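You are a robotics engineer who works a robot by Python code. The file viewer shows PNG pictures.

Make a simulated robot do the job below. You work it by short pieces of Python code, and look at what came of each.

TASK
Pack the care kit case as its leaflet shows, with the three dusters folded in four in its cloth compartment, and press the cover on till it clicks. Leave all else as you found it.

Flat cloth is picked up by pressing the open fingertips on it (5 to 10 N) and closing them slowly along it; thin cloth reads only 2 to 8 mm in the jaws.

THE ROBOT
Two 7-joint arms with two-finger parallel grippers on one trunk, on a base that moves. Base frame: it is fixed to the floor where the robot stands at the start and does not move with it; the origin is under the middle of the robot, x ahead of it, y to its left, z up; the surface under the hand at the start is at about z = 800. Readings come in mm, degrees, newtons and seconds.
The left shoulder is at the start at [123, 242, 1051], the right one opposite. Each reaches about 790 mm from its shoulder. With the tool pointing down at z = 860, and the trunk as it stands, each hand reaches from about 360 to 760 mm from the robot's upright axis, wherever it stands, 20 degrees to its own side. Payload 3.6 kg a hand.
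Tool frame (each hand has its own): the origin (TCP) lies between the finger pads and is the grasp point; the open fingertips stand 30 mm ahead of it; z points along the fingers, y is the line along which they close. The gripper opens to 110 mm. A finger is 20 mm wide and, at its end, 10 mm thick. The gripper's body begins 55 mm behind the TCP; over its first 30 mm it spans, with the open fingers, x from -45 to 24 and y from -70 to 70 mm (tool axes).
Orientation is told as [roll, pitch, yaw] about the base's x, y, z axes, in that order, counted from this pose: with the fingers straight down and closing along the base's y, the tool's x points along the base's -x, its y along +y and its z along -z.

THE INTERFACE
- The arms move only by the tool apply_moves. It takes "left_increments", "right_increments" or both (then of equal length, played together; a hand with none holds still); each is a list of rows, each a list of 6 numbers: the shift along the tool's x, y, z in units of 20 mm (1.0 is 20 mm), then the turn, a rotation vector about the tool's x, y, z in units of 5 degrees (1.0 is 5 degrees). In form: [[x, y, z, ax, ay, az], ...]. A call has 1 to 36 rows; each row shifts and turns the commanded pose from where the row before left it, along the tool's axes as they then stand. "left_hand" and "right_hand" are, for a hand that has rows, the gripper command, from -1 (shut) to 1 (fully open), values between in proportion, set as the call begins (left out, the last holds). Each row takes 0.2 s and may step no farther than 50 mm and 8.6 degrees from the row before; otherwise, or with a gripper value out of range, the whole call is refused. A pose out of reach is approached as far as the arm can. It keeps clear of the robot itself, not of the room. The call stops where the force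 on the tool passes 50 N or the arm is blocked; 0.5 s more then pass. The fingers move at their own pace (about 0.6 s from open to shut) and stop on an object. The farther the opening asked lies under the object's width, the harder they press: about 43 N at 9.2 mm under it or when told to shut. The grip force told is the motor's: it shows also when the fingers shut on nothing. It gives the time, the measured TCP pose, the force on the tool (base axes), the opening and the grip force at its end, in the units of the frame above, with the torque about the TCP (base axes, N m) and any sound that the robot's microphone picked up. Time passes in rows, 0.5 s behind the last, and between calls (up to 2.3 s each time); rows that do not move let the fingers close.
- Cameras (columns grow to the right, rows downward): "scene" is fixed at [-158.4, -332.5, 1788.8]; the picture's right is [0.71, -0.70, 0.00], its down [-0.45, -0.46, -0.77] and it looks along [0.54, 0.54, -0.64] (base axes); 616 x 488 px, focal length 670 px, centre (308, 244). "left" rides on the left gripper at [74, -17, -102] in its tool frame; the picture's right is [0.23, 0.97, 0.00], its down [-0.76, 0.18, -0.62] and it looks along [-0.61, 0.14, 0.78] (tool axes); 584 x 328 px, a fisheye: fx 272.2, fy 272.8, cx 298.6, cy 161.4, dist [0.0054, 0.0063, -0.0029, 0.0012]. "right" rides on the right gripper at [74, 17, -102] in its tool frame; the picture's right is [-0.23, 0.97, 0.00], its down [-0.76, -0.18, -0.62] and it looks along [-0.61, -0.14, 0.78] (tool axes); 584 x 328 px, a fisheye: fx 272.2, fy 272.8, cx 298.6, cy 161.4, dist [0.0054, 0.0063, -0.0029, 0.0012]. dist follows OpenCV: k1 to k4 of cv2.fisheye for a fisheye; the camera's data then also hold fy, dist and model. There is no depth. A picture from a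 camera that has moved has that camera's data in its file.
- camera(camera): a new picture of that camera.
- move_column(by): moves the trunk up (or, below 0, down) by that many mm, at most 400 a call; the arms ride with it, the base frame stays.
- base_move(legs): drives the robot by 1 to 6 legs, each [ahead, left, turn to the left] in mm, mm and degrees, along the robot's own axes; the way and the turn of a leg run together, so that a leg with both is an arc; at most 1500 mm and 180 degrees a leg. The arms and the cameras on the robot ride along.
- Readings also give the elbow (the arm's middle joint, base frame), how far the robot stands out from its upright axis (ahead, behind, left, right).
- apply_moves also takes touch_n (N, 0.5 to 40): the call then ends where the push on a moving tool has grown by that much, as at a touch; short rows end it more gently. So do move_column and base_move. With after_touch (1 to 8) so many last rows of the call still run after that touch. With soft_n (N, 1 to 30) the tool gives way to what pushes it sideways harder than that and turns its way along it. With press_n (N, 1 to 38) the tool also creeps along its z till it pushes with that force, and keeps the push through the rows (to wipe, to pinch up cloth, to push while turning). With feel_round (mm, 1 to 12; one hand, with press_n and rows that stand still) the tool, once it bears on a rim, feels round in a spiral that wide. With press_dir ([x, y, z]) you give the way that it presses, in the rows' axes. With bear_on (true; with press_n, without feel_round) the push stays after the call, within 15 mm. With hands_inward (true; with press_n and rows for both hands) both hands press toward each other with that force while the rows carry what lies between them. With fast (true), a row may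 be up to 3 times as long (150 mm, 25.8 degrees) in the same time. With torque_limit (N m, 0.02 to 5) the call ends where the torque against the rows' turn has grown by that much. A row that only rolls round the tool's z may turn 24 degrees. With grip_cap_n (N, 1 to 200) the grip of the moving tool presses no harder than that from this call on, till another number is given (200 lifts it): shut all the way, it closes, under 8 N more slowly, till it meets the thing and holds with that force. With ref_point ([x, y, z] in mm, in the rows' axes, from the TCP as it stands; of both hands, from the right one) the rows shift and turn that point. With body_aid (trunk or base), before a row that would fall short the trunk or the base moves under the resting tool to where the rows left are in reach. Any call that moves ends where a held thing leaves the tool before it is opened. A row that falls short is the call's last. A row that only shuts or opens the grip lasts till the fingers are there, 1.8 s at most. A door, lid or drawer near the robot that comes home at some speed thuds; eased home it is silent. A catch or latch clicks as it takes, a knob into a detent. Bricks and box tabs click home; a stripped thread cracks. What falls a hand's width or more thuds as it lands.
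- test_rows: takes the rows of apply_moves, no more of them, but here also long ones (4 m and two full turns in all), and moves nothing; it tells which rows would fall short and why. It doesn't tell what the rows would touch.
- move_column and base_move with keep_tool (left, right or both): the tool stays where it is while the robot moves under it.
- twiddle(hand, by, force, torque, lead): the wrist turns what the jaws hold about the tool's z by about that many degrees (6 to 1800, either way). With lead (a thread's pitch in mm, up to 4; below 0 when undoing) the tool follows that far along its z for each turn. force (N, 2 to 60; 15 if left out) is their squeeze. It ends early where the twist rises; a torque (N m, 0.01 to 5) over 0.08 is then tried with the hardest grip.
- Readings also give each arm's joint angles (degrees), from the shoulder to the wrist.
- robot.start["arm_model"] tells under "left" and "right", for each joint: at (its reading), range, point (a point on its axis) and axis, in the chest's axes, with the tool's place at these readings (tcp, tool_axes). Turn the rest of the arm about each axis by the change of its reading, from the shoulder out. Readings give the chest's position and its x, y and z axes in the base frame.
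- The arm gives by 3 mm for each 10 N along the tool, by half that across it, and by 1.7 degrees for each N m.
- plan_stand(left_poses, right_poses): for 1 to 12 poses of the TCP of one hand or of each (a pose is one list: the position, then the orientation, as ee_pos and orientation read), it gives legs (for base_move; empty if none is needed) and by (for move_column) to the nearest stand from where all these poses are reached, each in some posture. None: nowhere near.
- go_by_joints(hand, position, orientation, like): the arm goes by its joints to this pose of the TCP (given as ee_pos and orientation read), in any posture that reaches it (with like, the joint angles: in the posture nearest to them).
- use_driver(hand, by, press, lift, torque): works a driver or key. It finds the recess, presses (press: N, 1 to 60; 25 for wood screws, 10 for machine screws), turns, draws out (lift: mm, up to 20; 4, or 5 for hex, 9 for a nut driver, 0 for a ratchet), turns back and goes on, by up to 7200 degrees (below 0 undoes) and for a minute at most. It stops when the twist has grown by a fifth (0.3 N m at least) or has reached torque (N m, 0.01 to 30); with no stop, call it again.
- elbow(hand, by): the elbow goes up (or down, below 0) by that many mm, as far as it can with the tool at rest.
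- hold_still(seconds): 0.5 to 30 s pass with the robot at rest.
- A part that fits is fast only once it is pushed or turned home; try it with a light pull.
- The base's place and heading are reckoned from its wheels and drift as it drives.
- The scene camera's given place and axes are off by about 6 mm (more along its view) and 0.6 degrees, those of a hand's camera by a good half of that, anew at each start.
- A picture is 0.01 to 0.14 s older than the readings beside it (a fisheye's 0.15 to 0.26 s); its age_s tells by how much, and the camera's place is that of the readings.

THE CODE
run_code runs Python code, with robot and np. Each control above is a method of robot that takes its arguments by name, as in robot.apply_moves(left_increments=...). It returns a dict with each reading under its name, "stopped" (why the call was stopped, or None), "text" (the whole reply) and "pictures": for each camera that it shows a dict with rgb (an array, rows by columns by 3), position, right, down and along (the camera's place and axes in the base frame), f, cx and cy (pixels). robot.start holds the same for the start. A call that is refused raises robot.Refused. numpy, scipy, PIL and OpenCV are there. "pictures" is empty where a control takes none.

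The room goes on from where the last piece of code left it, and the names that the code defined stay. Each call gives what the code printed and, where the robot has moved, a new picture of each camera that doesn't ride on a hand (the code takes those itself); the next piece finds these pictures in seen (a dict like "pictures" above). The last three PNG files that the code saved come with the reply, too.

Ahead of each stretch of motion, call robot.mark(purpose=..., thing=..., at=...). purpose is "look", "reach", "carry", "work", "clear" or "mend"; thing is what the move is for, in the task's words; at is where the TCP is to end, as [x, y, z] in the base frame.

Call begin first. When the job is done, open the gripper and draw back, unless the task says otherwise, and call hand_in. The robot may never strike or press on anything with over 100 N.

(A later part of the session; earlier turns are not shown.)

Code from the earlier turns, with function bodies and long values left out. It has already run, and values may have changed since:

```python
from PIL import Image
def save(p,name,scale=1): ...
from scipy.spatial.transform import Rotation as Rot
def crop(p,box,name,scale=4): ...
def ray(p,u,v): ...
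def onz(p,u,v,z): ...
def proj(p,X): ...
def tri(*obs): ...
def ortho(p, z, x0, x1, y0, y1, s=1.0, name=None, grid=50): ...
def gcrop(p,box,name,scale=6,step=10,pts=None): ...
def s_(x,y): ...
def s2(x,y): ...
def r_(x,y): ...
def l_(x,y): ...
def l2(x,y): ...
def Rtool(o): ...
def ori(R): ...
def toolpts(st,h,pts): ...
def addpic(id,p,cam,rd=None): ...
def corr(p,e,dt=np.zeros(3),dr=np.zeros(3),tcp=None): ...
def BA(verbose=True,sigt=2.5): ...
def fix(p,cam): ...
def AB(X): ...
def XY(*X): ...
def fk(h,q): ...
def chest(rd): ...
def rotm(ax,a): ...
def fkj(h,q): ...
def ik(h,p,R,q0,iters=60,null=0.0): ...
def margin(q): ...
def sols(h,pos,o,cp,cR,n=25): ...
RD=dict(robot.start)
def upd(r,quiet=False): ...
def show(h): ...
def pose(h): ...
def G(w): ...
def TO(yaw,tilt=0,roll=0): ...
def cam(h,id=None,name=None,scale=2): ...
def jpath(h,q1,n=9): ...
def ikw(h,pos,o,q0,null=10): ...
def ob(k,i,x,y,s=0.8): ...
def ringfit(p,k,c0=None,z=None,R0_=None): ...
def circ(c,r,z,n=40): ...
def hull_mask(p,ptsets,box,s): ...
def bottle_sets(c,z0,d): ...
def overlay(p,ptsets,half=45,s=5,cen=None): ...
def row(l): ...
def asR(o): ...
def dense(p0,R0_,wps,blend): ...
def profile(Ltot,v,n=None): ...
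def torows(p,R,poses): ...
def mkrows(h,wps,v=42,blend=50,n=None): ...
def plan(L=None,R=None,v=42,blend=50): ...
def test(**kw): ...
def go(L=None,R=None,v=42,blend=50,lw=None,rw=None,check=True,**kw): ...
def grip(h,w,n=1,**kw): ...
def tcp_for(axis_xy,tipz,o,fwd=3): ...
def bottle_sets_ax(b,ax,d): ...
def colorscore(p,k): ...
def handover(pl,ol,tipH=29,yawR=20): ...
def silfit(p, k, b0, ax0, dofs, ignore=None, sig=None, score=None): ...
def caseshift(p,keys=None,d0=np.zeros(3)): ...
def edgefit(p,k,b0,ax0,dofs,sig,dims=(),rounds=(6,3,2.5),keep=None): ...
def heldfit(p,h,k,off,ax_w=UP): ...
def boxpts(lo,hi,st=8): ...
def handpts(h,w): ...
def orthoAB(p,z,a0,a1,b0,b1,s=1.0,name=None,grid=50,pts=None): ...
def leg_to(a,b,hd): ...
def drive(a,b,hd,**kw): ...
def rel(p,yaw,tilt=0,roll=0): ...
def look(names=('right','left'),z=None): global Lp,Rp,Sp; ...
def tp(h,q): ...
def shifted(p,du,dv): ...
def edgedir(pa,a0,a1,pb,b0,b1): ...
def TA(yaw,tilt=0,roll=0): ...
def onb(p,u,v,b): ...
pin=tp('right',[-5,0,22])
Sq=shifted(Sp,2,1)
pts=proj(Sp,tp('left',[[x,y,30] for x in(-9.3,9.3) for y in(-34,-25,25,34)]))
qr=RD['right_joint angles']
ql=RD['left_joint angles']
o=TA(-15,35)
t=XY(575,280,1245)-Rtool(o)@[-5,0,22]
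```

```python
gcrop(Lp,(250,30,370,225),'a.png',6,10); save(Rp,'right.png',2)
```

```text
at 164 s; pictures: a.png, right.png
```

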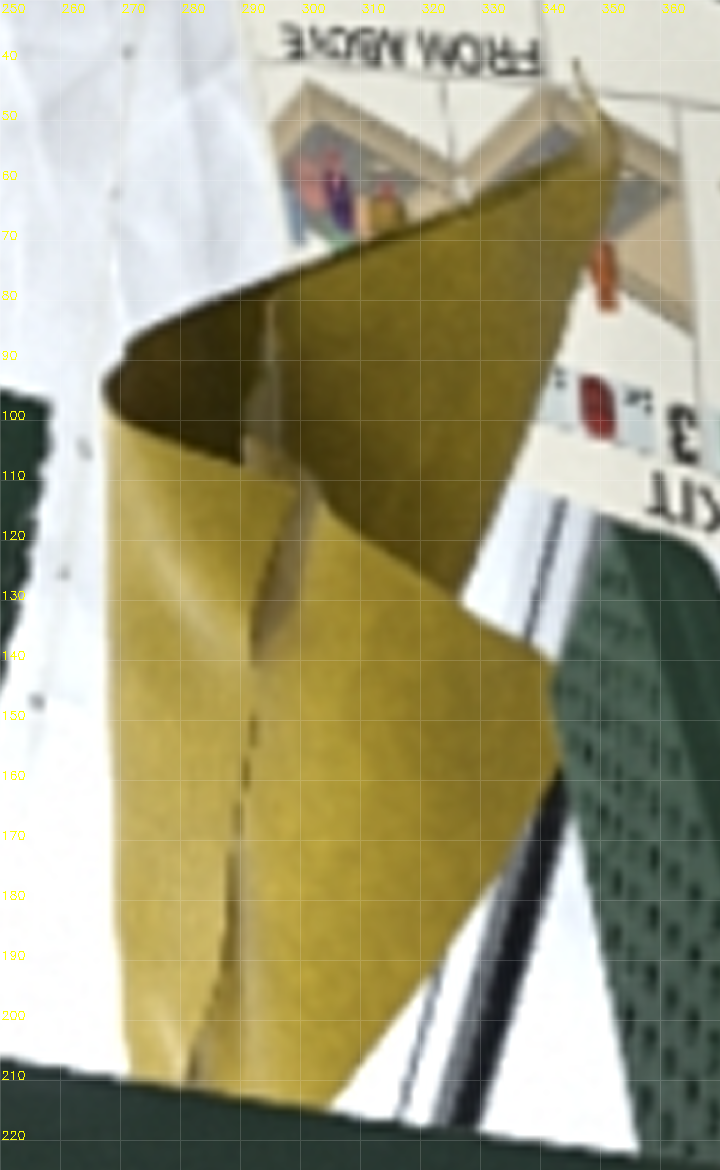

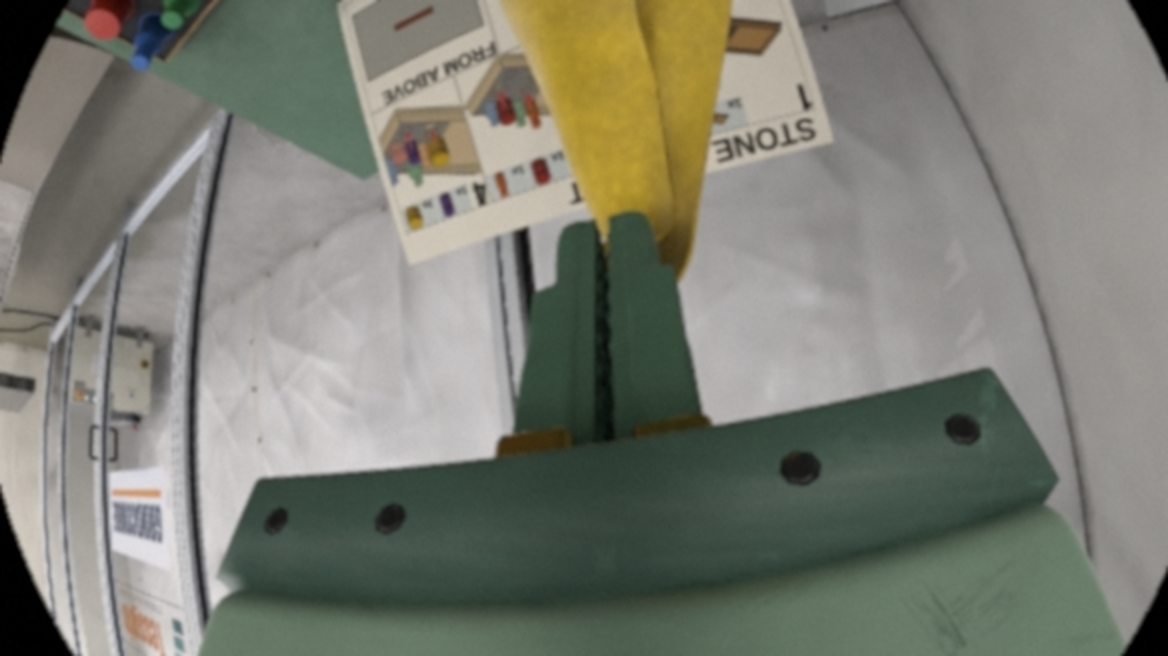

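```python
def moved(p,Q,p0,p1):
    q=dict(p); q['position']=p1+Q@(p['position']-p0)
    for k in('right','down','along'): q[k]=Q@p[k]
    return q
pin2=tp('right',[-5,0,22]); Q=Rot.from_euler('z',-89.7,degrees=True).as_matrix()
Sm=moved(shifted(Sq,-0.5,0.5),Q,pin,pin2)
for s,l in[((250,274),(346,40)),((281,256.5),(299.5,111)),((287,255.5),(294.5,79)),((281,256.5),(294.5,79)),((287,255.5),(299.5,111)),((299,246),(267.5,95)),((247,252),(343,141))]:
    X,e=tri((Sm,*s),(Lp,*l)); print(s,l,AB(X),np.round(e,1),round(np.linalg.norm(X-pin2)),proj(Sp,X))
print(AB(pin2),AB(Lp['position']))
```

```text
(250, 274) (346, 40) [641.7 291.  943.4] [2.5 2.5] 309 [311.8 239.8]
(281, 256.5) (299.5, 111) [ 562.1  313.1 1039.4] [9. 9.] 209 [277.2 218. ]
(287, 255.5) (294.5, 79) [ 577.   274.  1007.6] [7.1 7.1] 238 [299.5 234.6]
(281, 256.5) (294.5, 79) [ 579.5  279.6 1007.8] [1.7 1.7] 237 [297.9 232.7]
(287, 255.5) (299.5, 111) [ 559.   308.7 1039.7] [14.1 14.1] 208 [278.1 219.5]
(299, 246) (267.5, 95) [ 554.7  262.5 1032.5] [4.4 4.4] 214 [297.4 232.4]
(247, 252) (343, 141) [ 598.7  353.9 1059.4] [6.3 6.3] 201 [270.9 192.5]
[ 574.7  280.6 1245.1] [ 394.   546.7 1004.5]
at 164 s; pictures: none, as the robot has not moved
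```

```python
K2=XY(579,279,1008); Lp0=Lp
og=TA(-56,82); Rg=Rtool(og); tg=K2-Rg@[8,0,16]; pre=tg-Rg[:,2]*60
print(ikw('left',pre,og,RD['left_joint angles']))
go(L=[(pre,og)],v=25,lw=36)
look(('left',)); print(proj(Lp,K2))
gcrop(Lp,(230,0,400,200),'a.png',5,10,pts=proj(Lp,K2));
```

```text
(array([ 41.2,  29.2, -37.6, 120. ,  61.4, -44.7,  10.6]), np.float64(0.0), 24, array([138.6, 732.6, 923.5]))
t 166.3 stopped: None
  | left joints allow a turn about the tool's z of: [340.0, -180.0]
left pos [468.2, 431.5, 1028.0] ori [1.7, -82.1, -47.4] F [2.9, -1.5, -2.0] w 36.3 gf 0.0 
   q [39.6, 27.2, -35.0, 120.2, 62.8, -47.3, 8.5] elb [136.0, 723.1, 916.1]
[302.6  78. ]
at 166 s; pictures: scene, left.png, a.png
```

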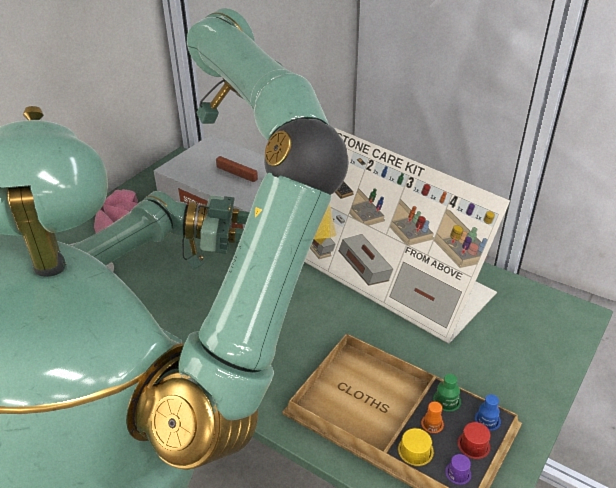

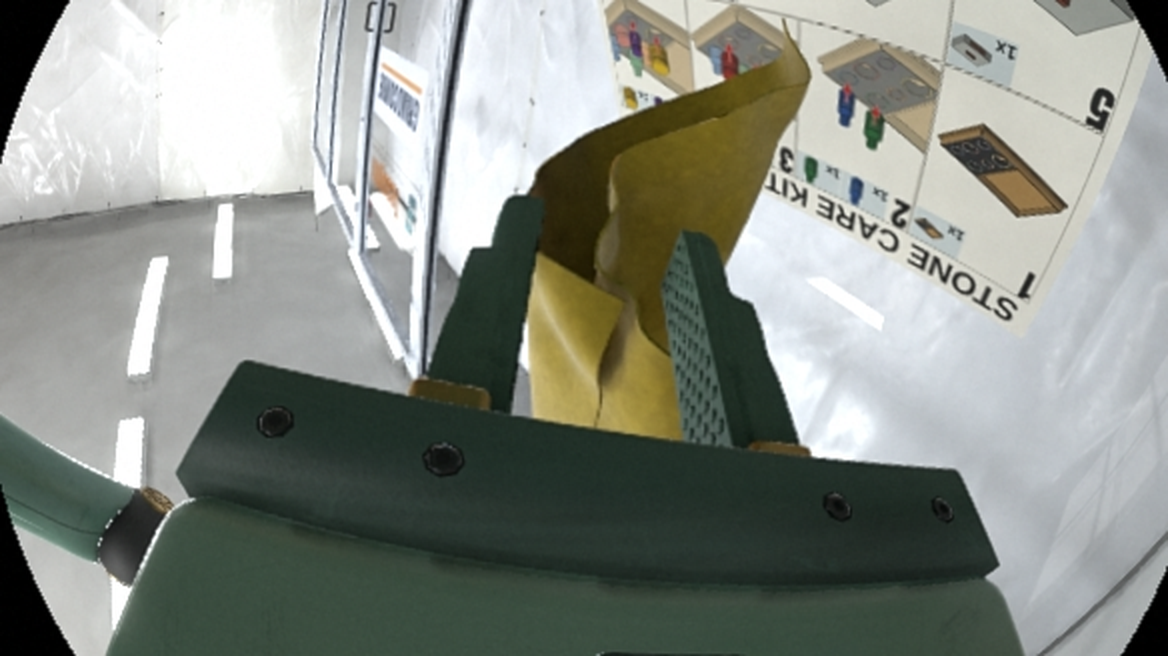

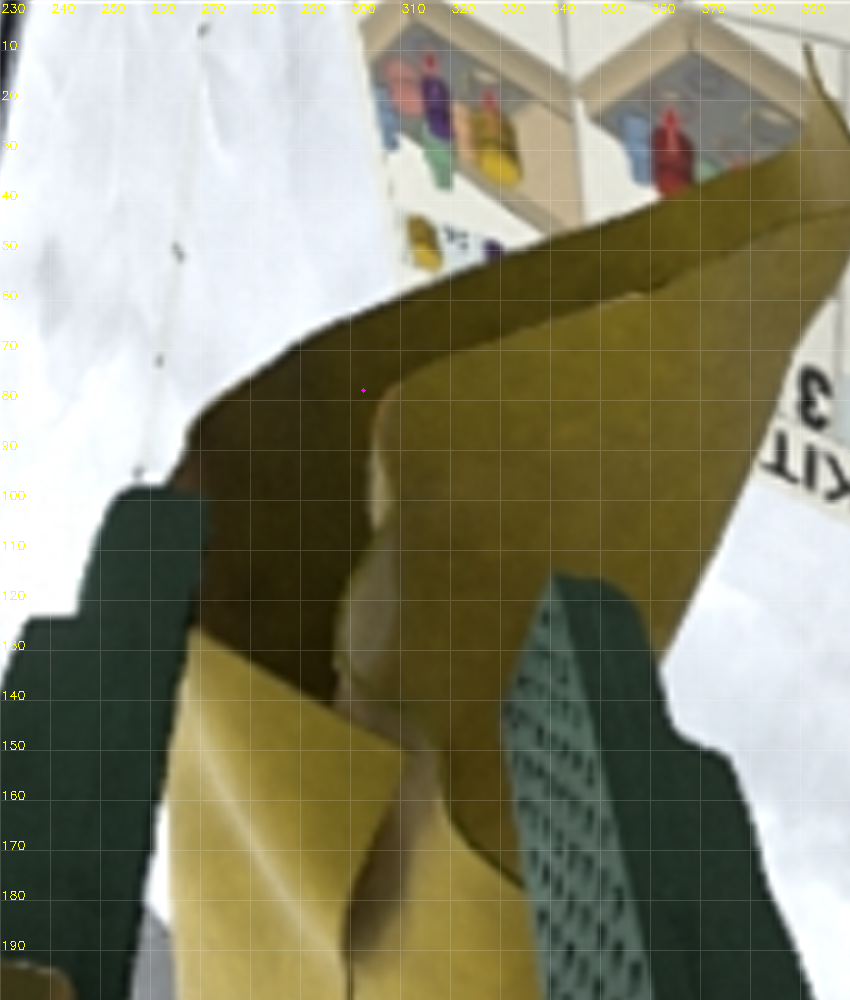

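```python
# first left view had the tip at (208,143.5); rebuild that camera from its pose
def campic(h,pos,o,like):
    R=Rtool(o); q=dict(like); pL_,RL_=pose(h); M=R@RL_.T
    q['position']=np.array(pos)+M@(like['position']-pL_)
    for k in('right','down','along'): q[k]=M@like[k]
    return q
Lfirst=moved(campic('left',[384.7,570.1,1009.8],[0.7,-67.8,-68.4],Lp),Q,pin,pin2)
K2,e=tri((Lfirst,206,142.5),(Lp0,351,146)); print(AB(K2),e,np.linalg.norm(K2-pin2),proj(Sm,K2))
K1,e=tri((Lp0,299.5,111),(Lp,310.5,150.5),(Sm,281,256.5)); print(AB(K1),e,np.linalg.norm(K1-pin2))
```

```text
[ 619.   352.7 1059.1] [6.607002719217039, 6.606930083347342] 204.3950344131398 [234.5 248.4]
[ 562.5  315.8 1040. ] [7.07635433726193, 3.9430313779630475, 10.935939521424649] 208.488930250139
at 166 s; pictures: none, as the robot has not moved
```

```python
def go2(L=None,R=None,dl=0,dr=0,v=36,blend=50,lw=None,rw=None,**kw):
    n=max(len(mkrows(h,w,v,blend))+d for h,w,d in(('left',L,dl),('right',R,dr)) if w); a={}
    for h,w,d in(('left',L,dl),('right',R,dr)):
        if w: a[h+'_increments']=[[0.]*6]*d+mkrows(h,w,v,blend,n-d)
    t=robot.test_rows(**a)['text']
    if 'every row is in reach' not in t: raise RuntimeError('not moved: '+t)
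    g={}
    if lw is not None: g['left_hand']=G(lw)
    if rw is not None: g['right_hand']=G(rw)
    r=upd(robot.apply_moves(**a,**g,**kw))
    for k in a: show(k.split('_')[0])
    return r
o=TA(40,32); t=XY(560,270,1245)-Rtool(o)@[-5,0,22]
Kp=XY(521,340,1059); og=TA(-80,75); Rg=Rtool(og); tg=Kp-Rg@[3,0,12]; pre=tg-Rg[:,2]*95
robot.mark(purpose='reach',thing='second corner of the yellow duster',at=list(tg))
go2(L=[(XY(505,420,1050),TA(-68,80)),(pre,og)],R=[(t,o)],dr=2,v=32,lw=50)
look(('left',)); print(proj(Lp,Kp),proj(Sp,Kp))
gcrop(Sp,(190,100,330,290),'a.png',5,10);
```

```text
t 169.5 stopped: None
  | left joints allow a turn about the tool's z of: [210.0, -230.0]
  | right joints allow a turn about the tool's z of: [150.0, -270.0]
left pos [416.5, 523.8, 1088.6] ori [-1.5, -75.1, -68.3] F [3.1, -1.8, -1.4] w 50.1 gf 0.0 
   q [53.0, 48.9, -30.6, 114.4, 129.6, -64.7, -20.4] elb [123.9, 820.0, 1009.9]
right pos [492.4, 352.9, 1260.4] ori [0.2, -32.1, 50.3] F [0.4, 0.0, -0.1] w 1.8 gf 42.7 
   q [135.8, 27.2, -89.3, 87.8, 136.6, -93.1, 52.5] elb [335.9, 18.8, 1322.1]
[300.8  72.2] [251.2 215.9]
at 171 s; pictures: scene, left.png, a.png
```

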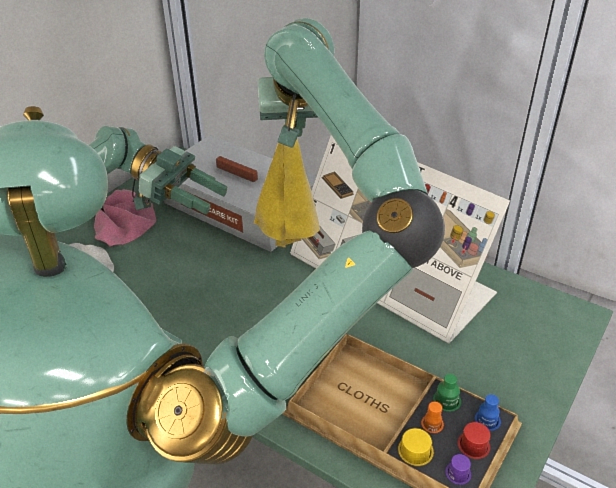

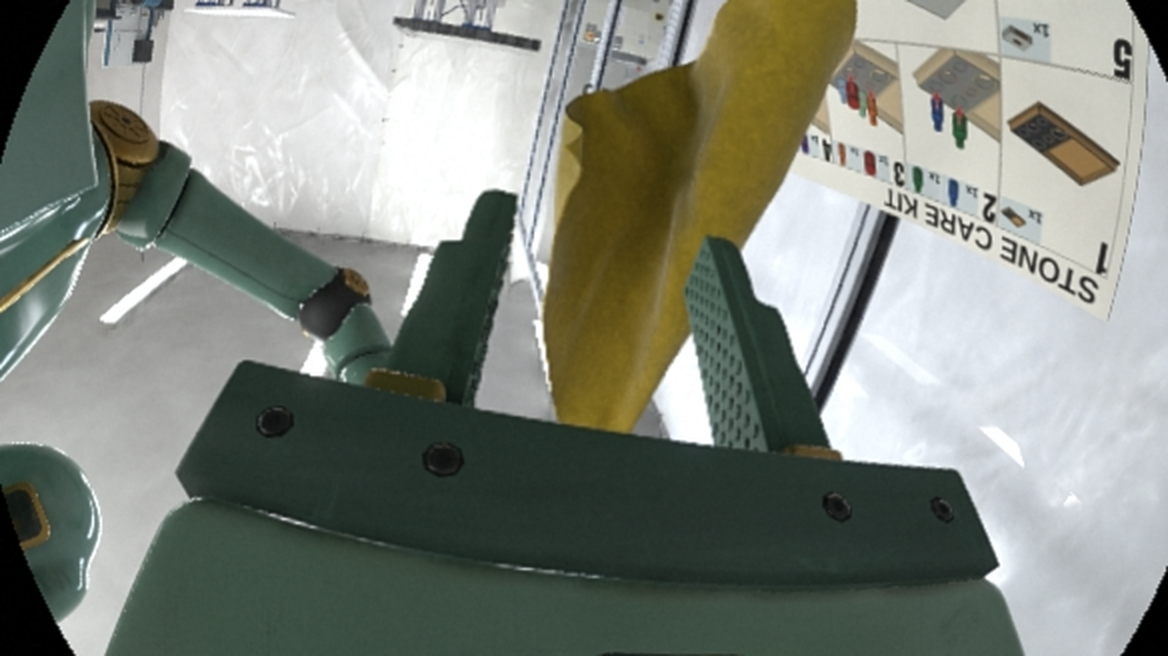

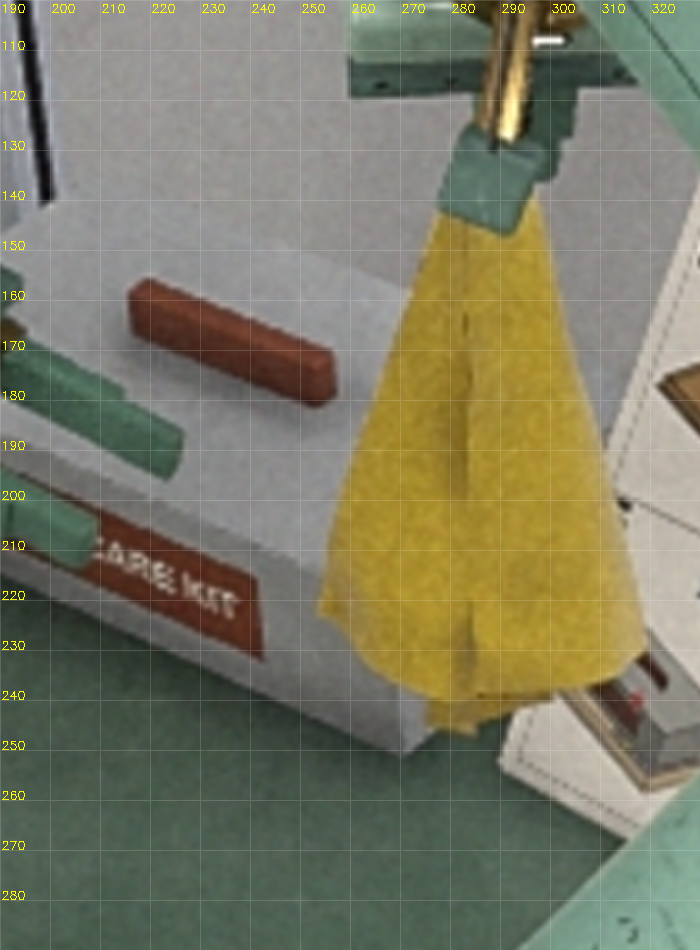

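```python
pts=proj(Sp,tp('left',[[x,y,30] for x in(-9.3,9.3) for y in(-34,25)])); print(pts)
Image.fromarray(np.hstack([gcrop(Lp,(255,10,375,130),None,7),gcrop(Sp,(195,170,315,290),None,7,pts=pts)])).save('a.png')
```

```text
[[205.8 202.8]
 [222.5 185.6]
 [204.5 210.3]
 [221.1 193.1]]
at 171 s; pictures: a.png
```

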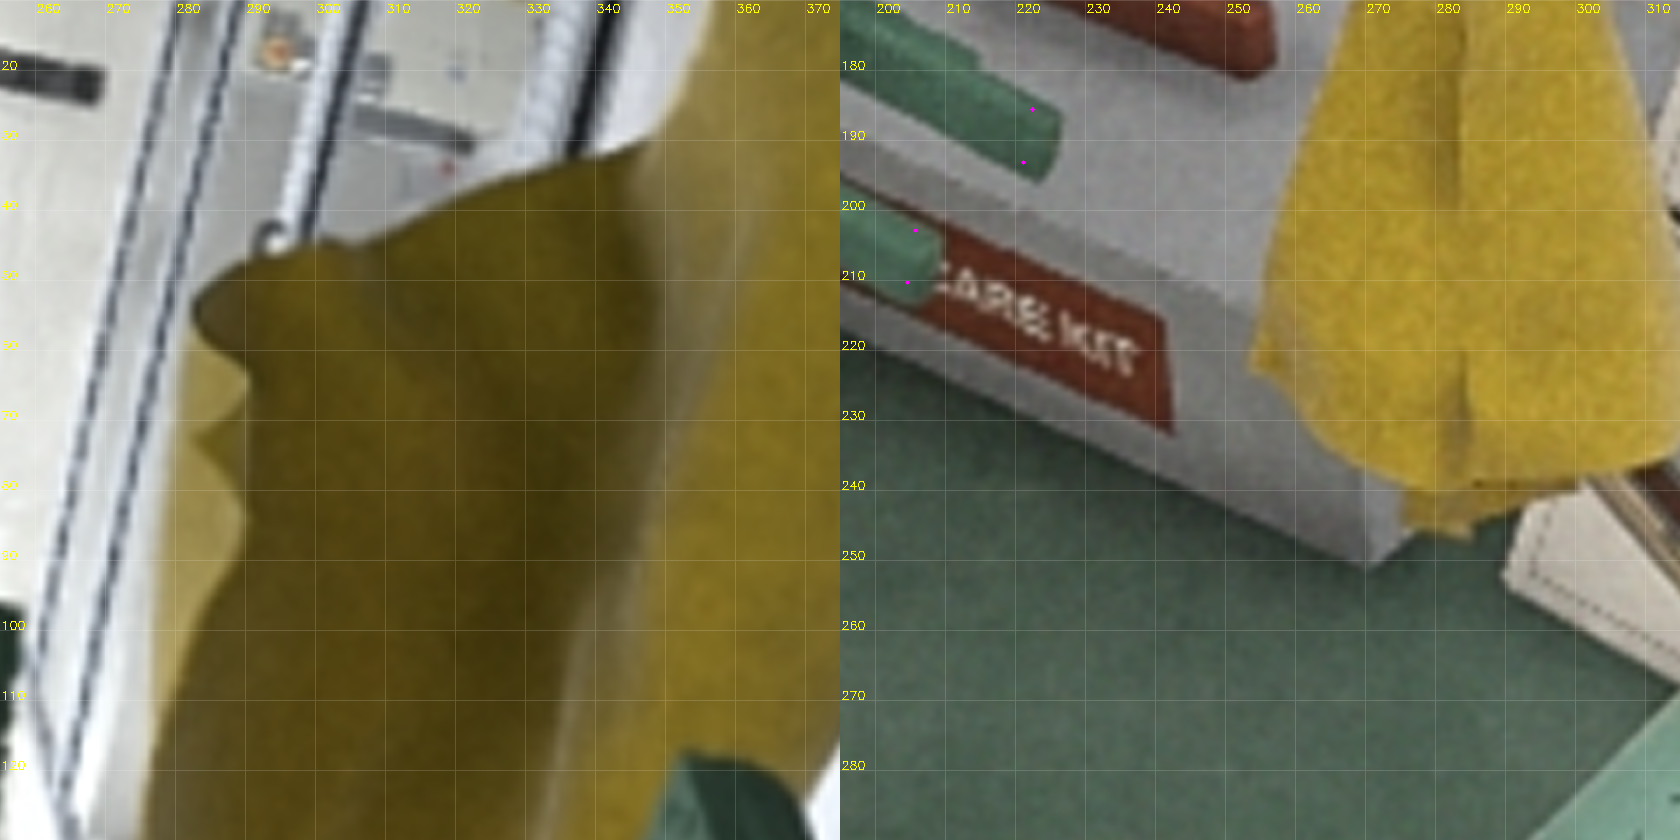

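```python
Sq=shifted(Sp,3,2.3); K,e=tri((Sq,253.7,223),(Lp,282,72.5)); print(AB(K),e)
pL,RL=pose('left'); print(RL.T@(K-pL))
og=TA(-84,75); Rg=Rtool(og); tg=K-Rg@[5,-4,8]
go(L=[(tg,og)],v=22,lw=44)
look(('left',)); pL,RL=pose('left')
pts=proj(Sp,tp('left',[[x,y,30] for x in(-9.3,9.3) for y in(-31,22)])); print(pts,proj(Lp,K))
Image.fromarray(np.hstack([gcrop(Lp,(245,70,365,190),None,7,pts=proj(Lp,K)),gcrop(Sp,(195,170,315,290),None,7,pts=pts)])).save('a.png')
```

```text
[ 507.4  329.9 1062.3] [1.1268013645861814, 1.1324072987769227]
[ -2.8 -15.1 113. ]
t 172.7 stopped: None
  | left joints allow a turn about the tool's z of: [170.0, -240.0]
left pos [441.8, 422.3, 1069.6] ori [0.5, -75.1, -74.0] F [2.9, -1.6, -1.5] w 44.1 gf 0.0 
   q [58.7, 33.5, -41.5, 110.2, 114.8, -61.3, -15.8] elb [186.9, 760.1, 988.9]
[[254.4 228.8]
 [270.  212.5]
 [252.8 236.1]
 [268.3 219.7]] [293.9 136. ]
at 173 s; pictures: scene, left.png, a.png
```

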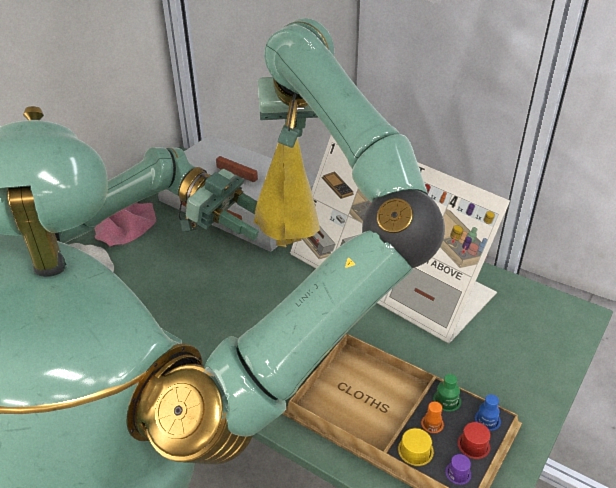

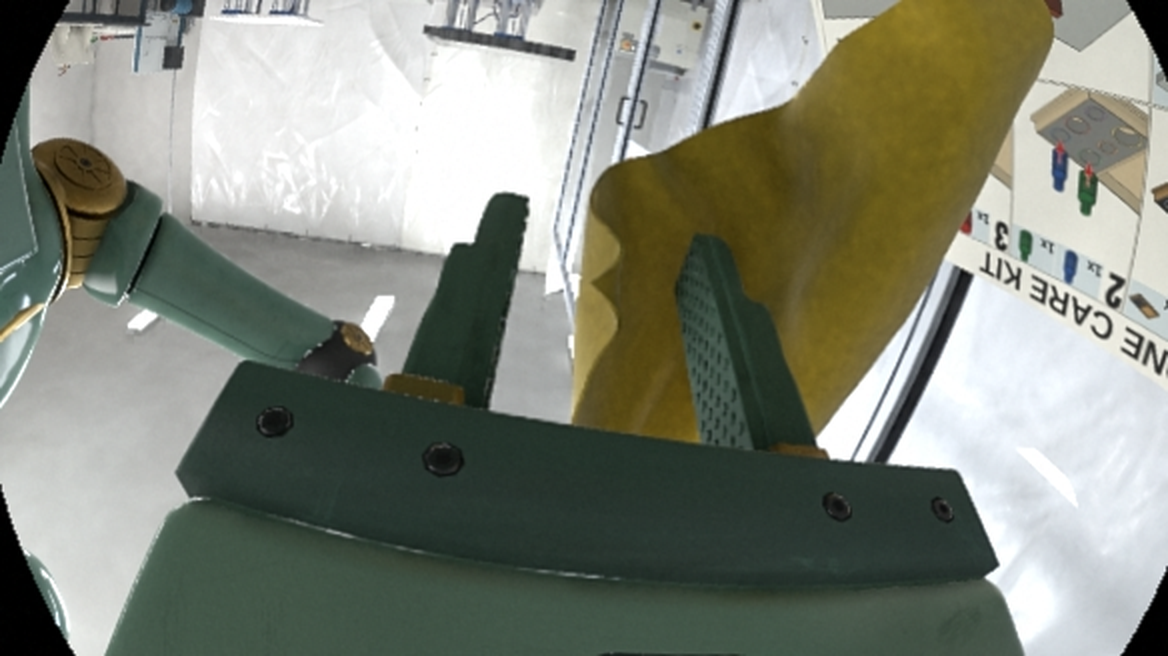

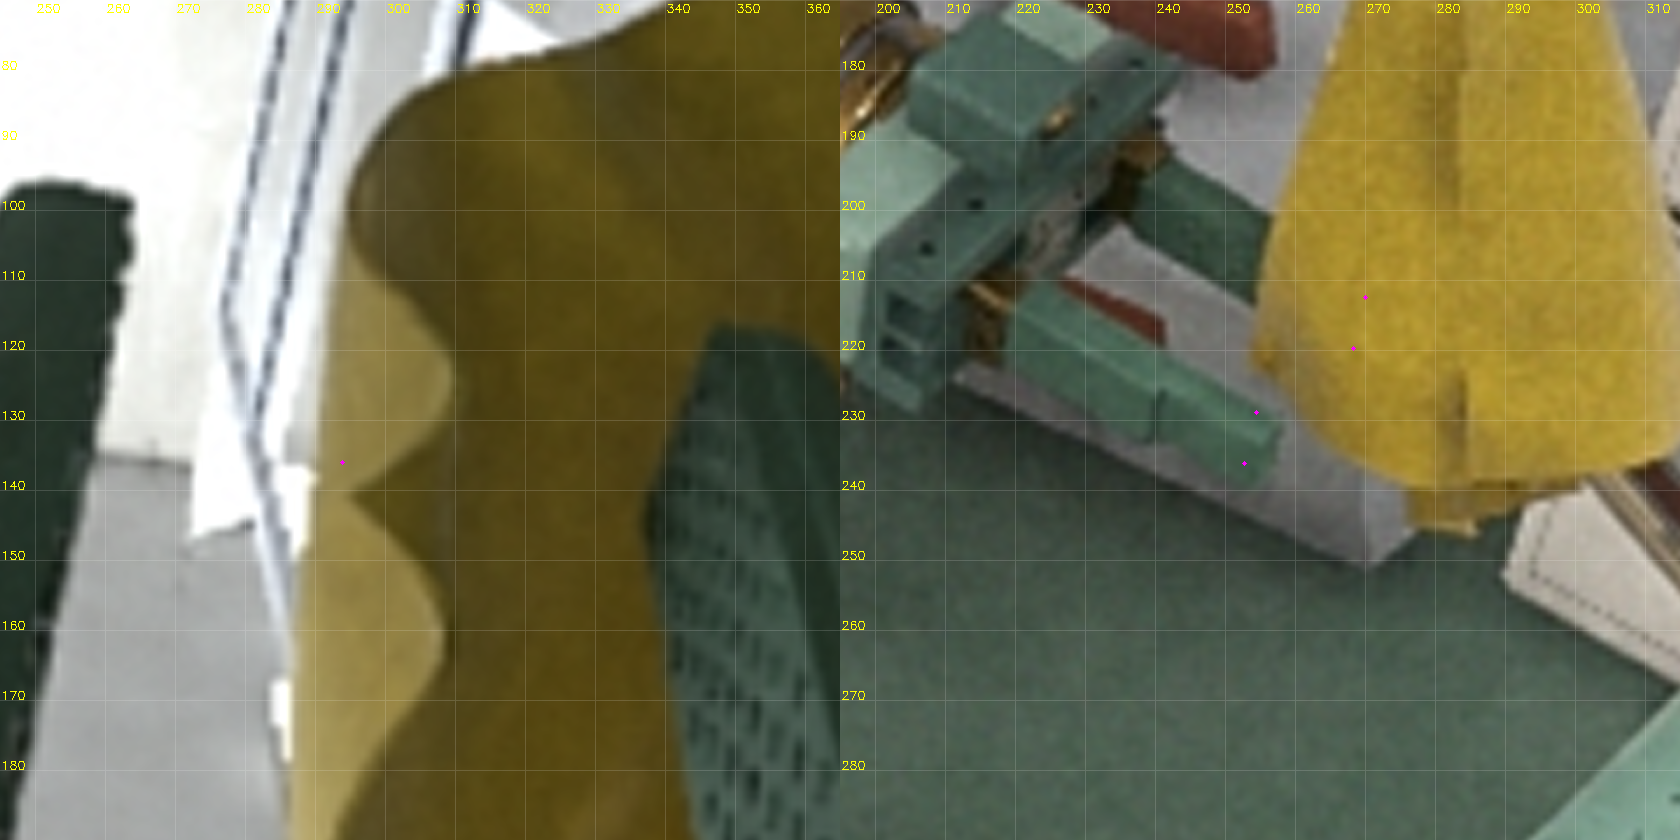

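```python
grip('left',0,4)
look(('left',))
Image.fromarray(np.hstack([gcrop(Lp,(245,70,365,190),None,6),gcrop(Sp,(195,170,315,290),None,6)])).save('a.png')
```

```text
t 174.3 stopped: None
  | left joints allow a turn about the tool's z of: [170.0, -240.0]
left pos [442.0, 422.5, 1069.5] ori [0.3, -75.1, -73.7] F [2.9, -1.9, -1.4] w 1.8 gf 42.7 
   q [58.7, 33.5, -41.4, 110.2, 114.8, -61.2, -15.8] elb [187.1, 761.0, 989.0]
at 174 s; pictures: scene, left.png, a.png
```

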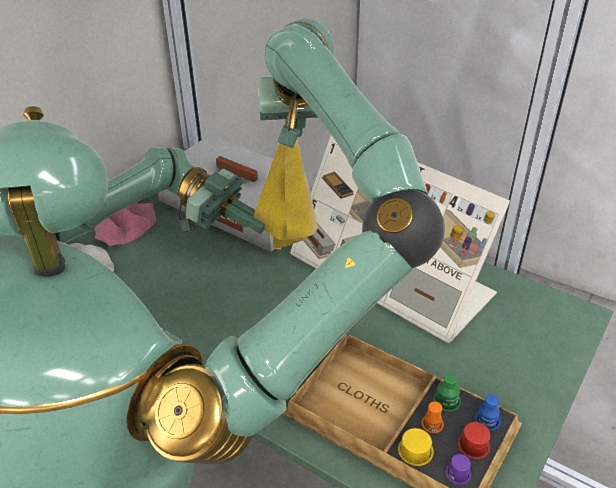

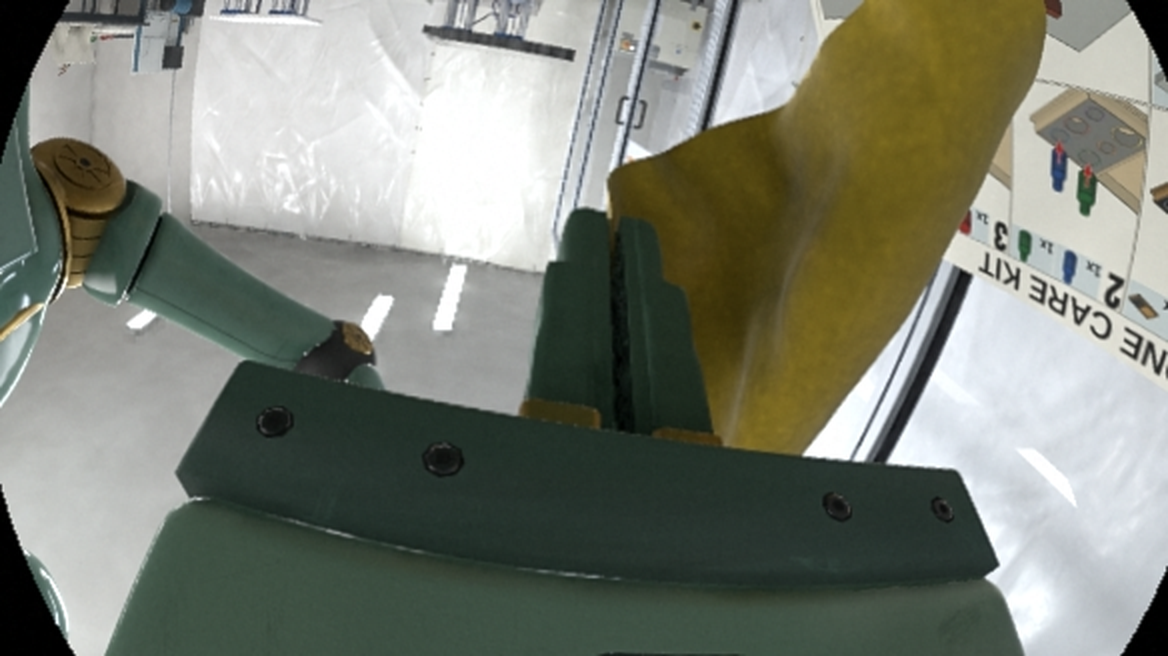

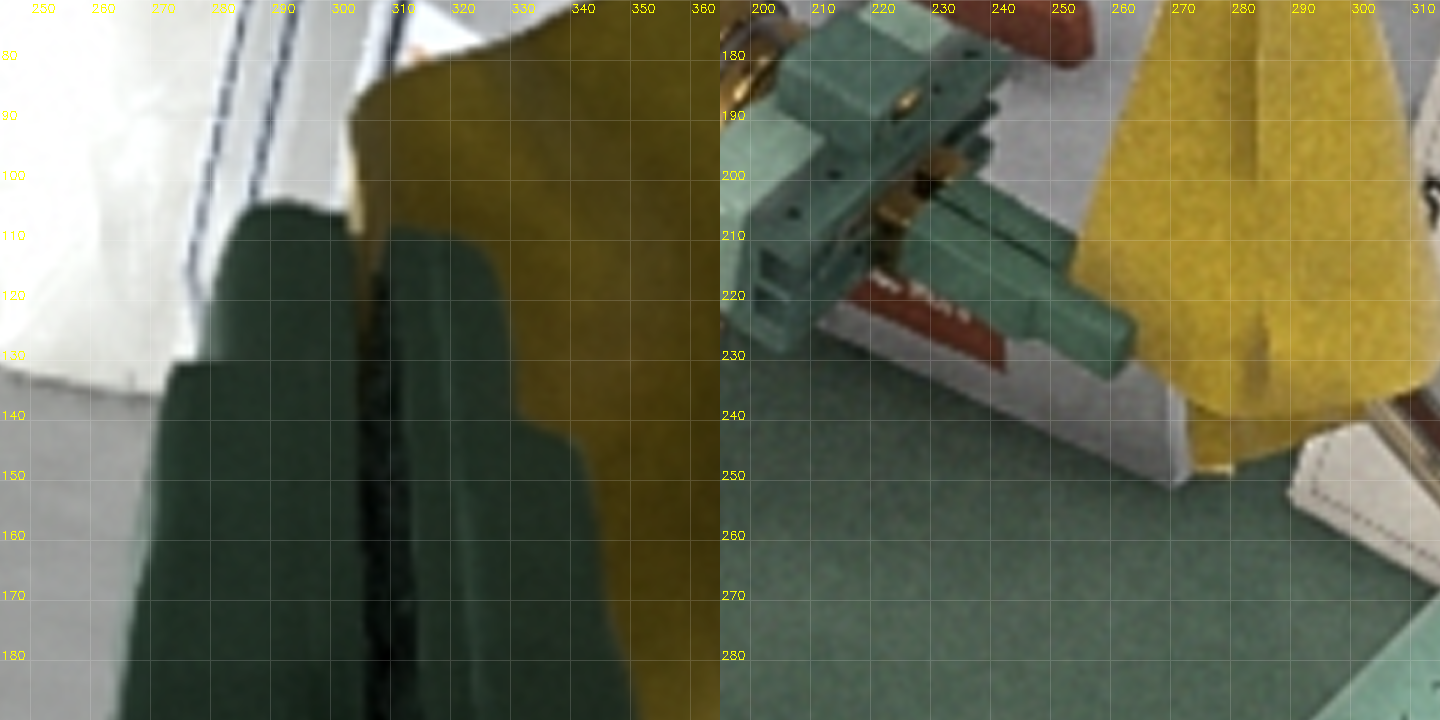

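```python
oL=TA(-90,0); oR=TA(90,0)
robot.mark(purpose='work',thing='yellow duster',at=list(XY(500,480,1110)))
go(L=[(XY(505,420,1105),TA(-87,38)),(XY(500,478,1110),oL)],R=[(XY(525,270,1195),TA(65,16)),(XY(500,282,1110),oR)],v=28,blend=80)
look(('left','right'))
gcrop(Sp,(150,130,350,340),'a.png',5,50);
```

```text
t 178.5 stopped: None
  | left joints allow a turn about the tool's z of: [220.0, -190.0]
  | right joints allow a turn about the tool's z of: [180.0, -230.0]
left pos [407.2, 559.9, 1110.0] ori [0.2, 0.1, -79.8] F [0.3, -0.4, -0.4] w 1.8 gf 43.3 
   q [115.3, 36.4, -82.8, 99.6, 151.9, -130.3, 23.0] elb [226.0, 773.0, 1225.1]
right pos [441.5, 365.9, 1110.5] ori [0.1, 0.2, 100.5] F [0.2, -0.2, 0.4] w 1.8 gf 42.5 
   q [122.3, 15.8, -92.2, 87.5, 150.1, -116.7, 20.8] elb [375.1, 87.1, 1267.0]
at 180 s; pictures: scene, left.png, right.png, a.png
```

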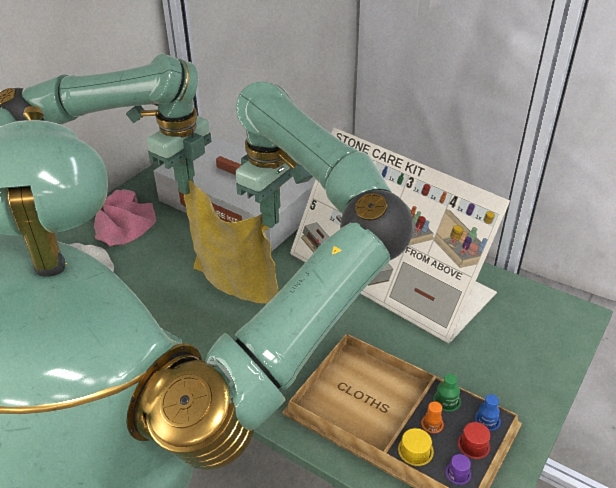

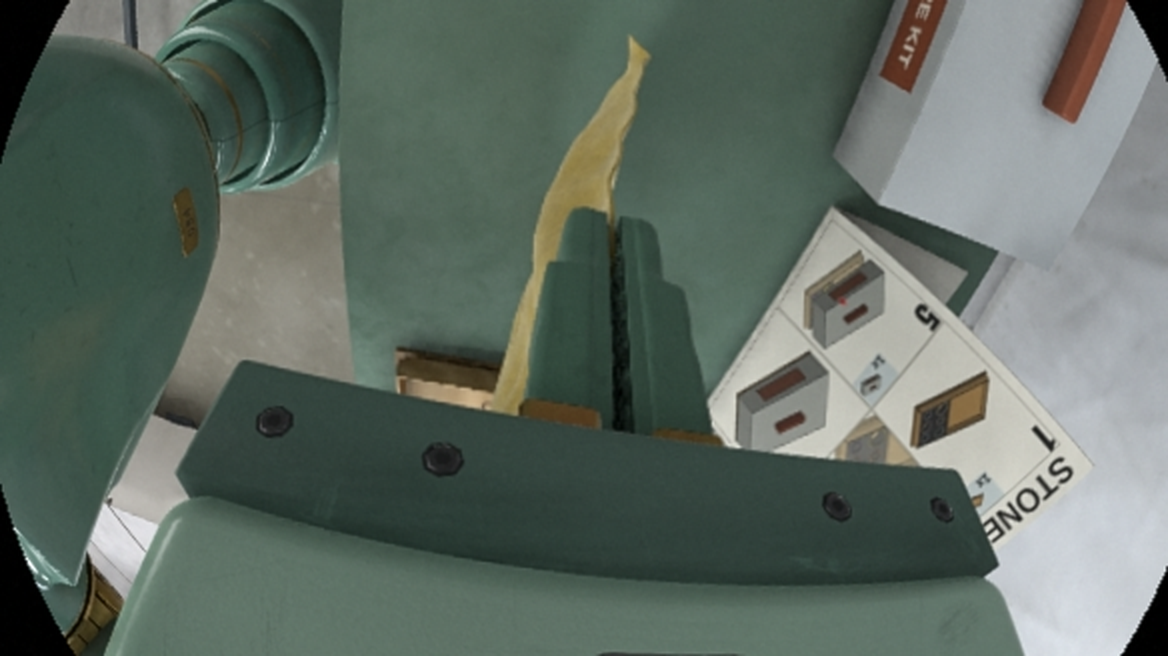

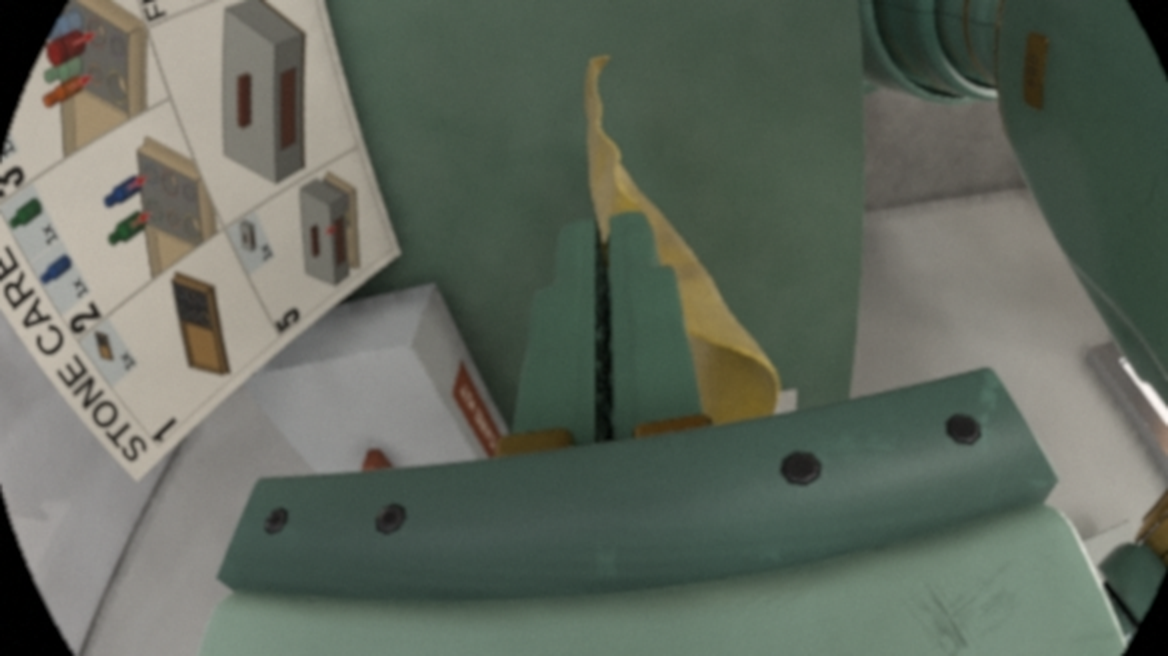

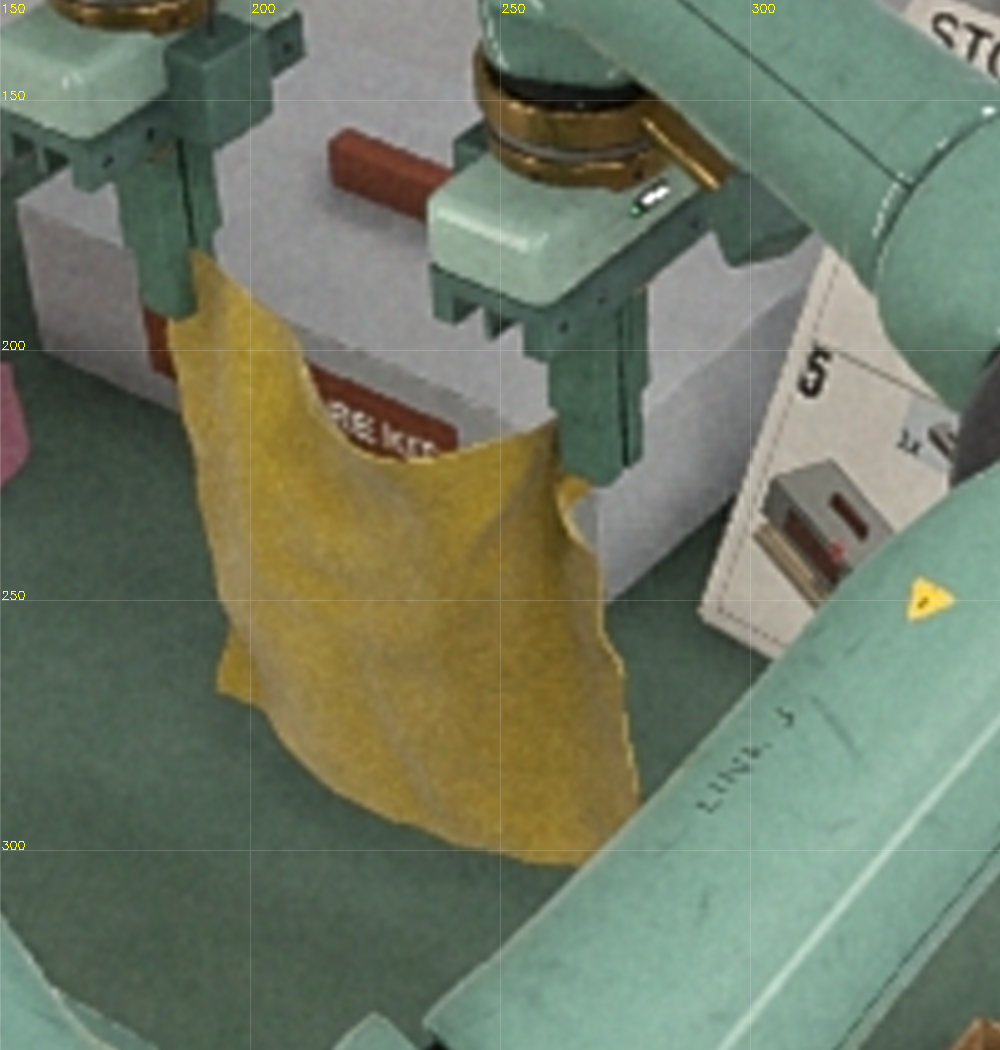

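```python
pl=proj(Sp,tp('left',[[9.3,-10,30],[-9.3,-10,30]])); pr=proj(Sp,tp('right',[[9.3,10,30],[-9.3,10,30]])); print(pl,pr)
X,e=tri((shifted(Sp,1.5,1.5),193.5,268.5),(Lp,315,18)); print(AB(X),e,np.linalg.norm(X-tp('left',[5,0,8])))
go(L=[(XY(500,489,1110),oL)],R=[(XY(500,271,1110),oR)],v=5,touch_n=2.5)
look(())
gcrop(Sp,(150,130,350,340),'a.png',5,50);
```

```text
[[177.8 188.5]
 [185.3 191.7]] [[270.6 228.3]
 [261.9 224.7]]
[513.  507.8 859.9] [0.40338416158702506, 0.4203874592435742] 243.7216396452053
t 181.1 stopped: None
  | left joints allow a turn about the tool's z of: [210.0, -190.0]
  | right joints allow a turn about the tool's z of: [180.0, -230.0]
left pos [404.9, 570.8, 1109.3] ori [0.2, 0.0, -79.8] F [-0.2, -0.4, -0.4] w 1.8 gf 43.5 
   q [115.2, 38.2, -82.8, 100.3, 152.1, -130.6, 22.2] elb [220.0, 781.2, 1223.9]
right pos [443.2, 357.2, 1110.1] ori [0.1, 0.2, 100.4] F [0.3, -0.3, 0.0] w 1.8 gf 43.1 
   q [122.3, 17.3, -92.2, 88.7, 150.1, -116.8, 20.5] elb [374.9, 77.8, 1266.0]
at 182 s; pictures: scene, a.png
```

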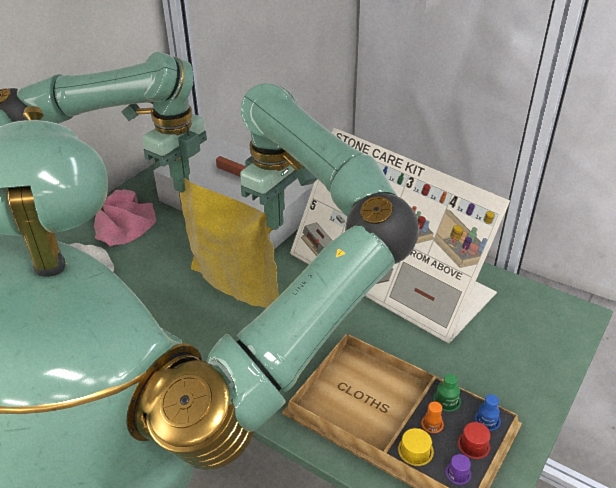

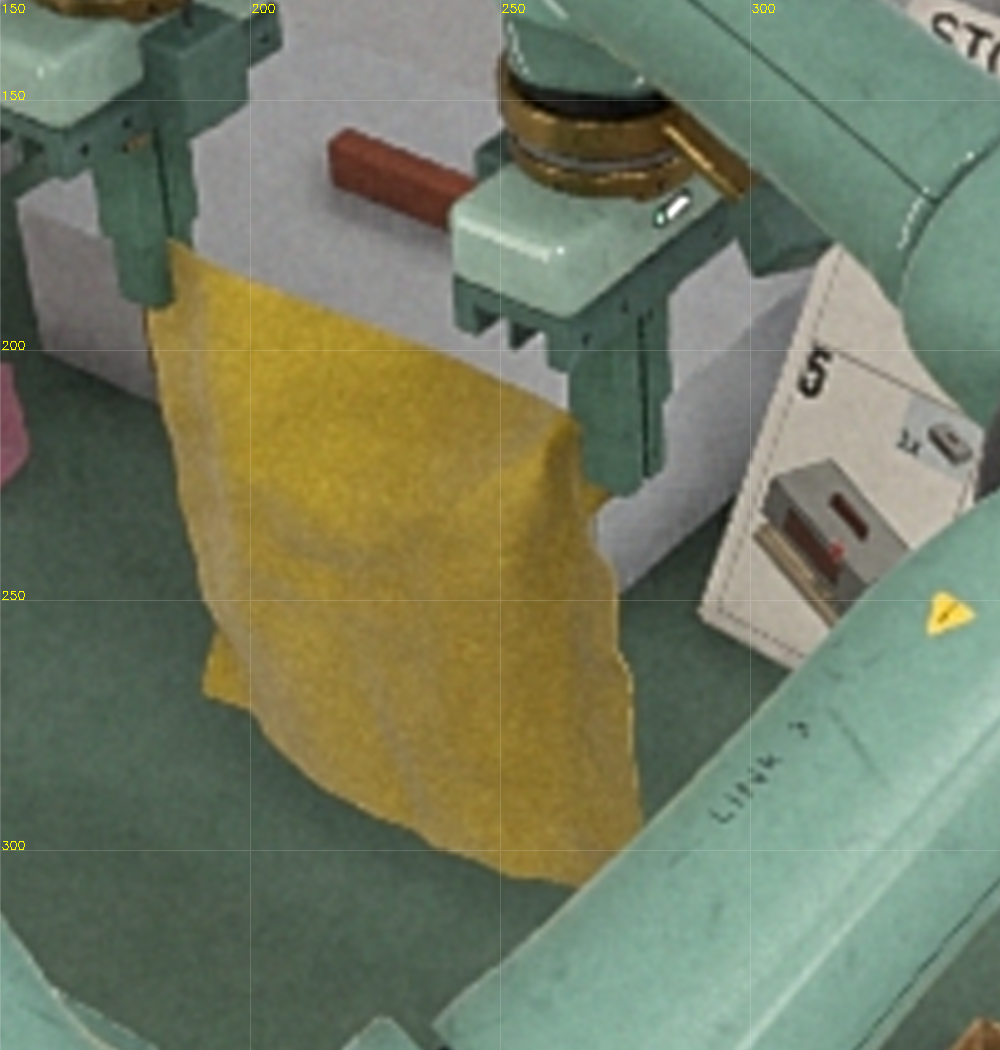

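```python
ZT=798
def both(path,bl,br,oL=None,oR=None):
    return dict(L=[(XY(a,bl,ZT+30+h),oL) for a,h in path],R=[(XY(a,br,ZT+30+h),oR) for a,h in path])
robot.mark(purpose='work',thing='yellow duster, first fold',at=list(XY(530,488,ZT+40)))
go(**both([(600,255),(555,195),(470,130),(375,85),(425,100)],488,272,oL,oR),v=22,blend=35)
look(('left','right'))
gcrop(Sp,(130,170,330,380),'a.png',5,50);
```

```text
t 187.2 stopped: None
  | left joints allow a turn about the tool's z of: [220.0, -160.0]
  | right joints allow a turn about the tool's z of: [190.0, -230.0]
left pos [329.9, 555.2, 928.4] ori [0.0, 0.0, -79.5] F [0.1, -0.3, -0.1] w 1.8 gf 42.9 
   q [87.2, 45.9, -82.0, 124.6, 120.0, -115.2, 26.5] elb [193.9, 809.9, 1102.9]
right pos [369.9, 344.4, 927.7] ori [-0.2, -0.1, 100.1] F [0.8, -0.1, 0.1] w 1.8 gf 42.8 
   q [102.6, 21.5, -99.1, 112.7, 118.5, -97.8, 30.9] elb [395.1, 59.1, 1161.2]
at 187 s; pictures: scene, left.png, right.png, a.png
```

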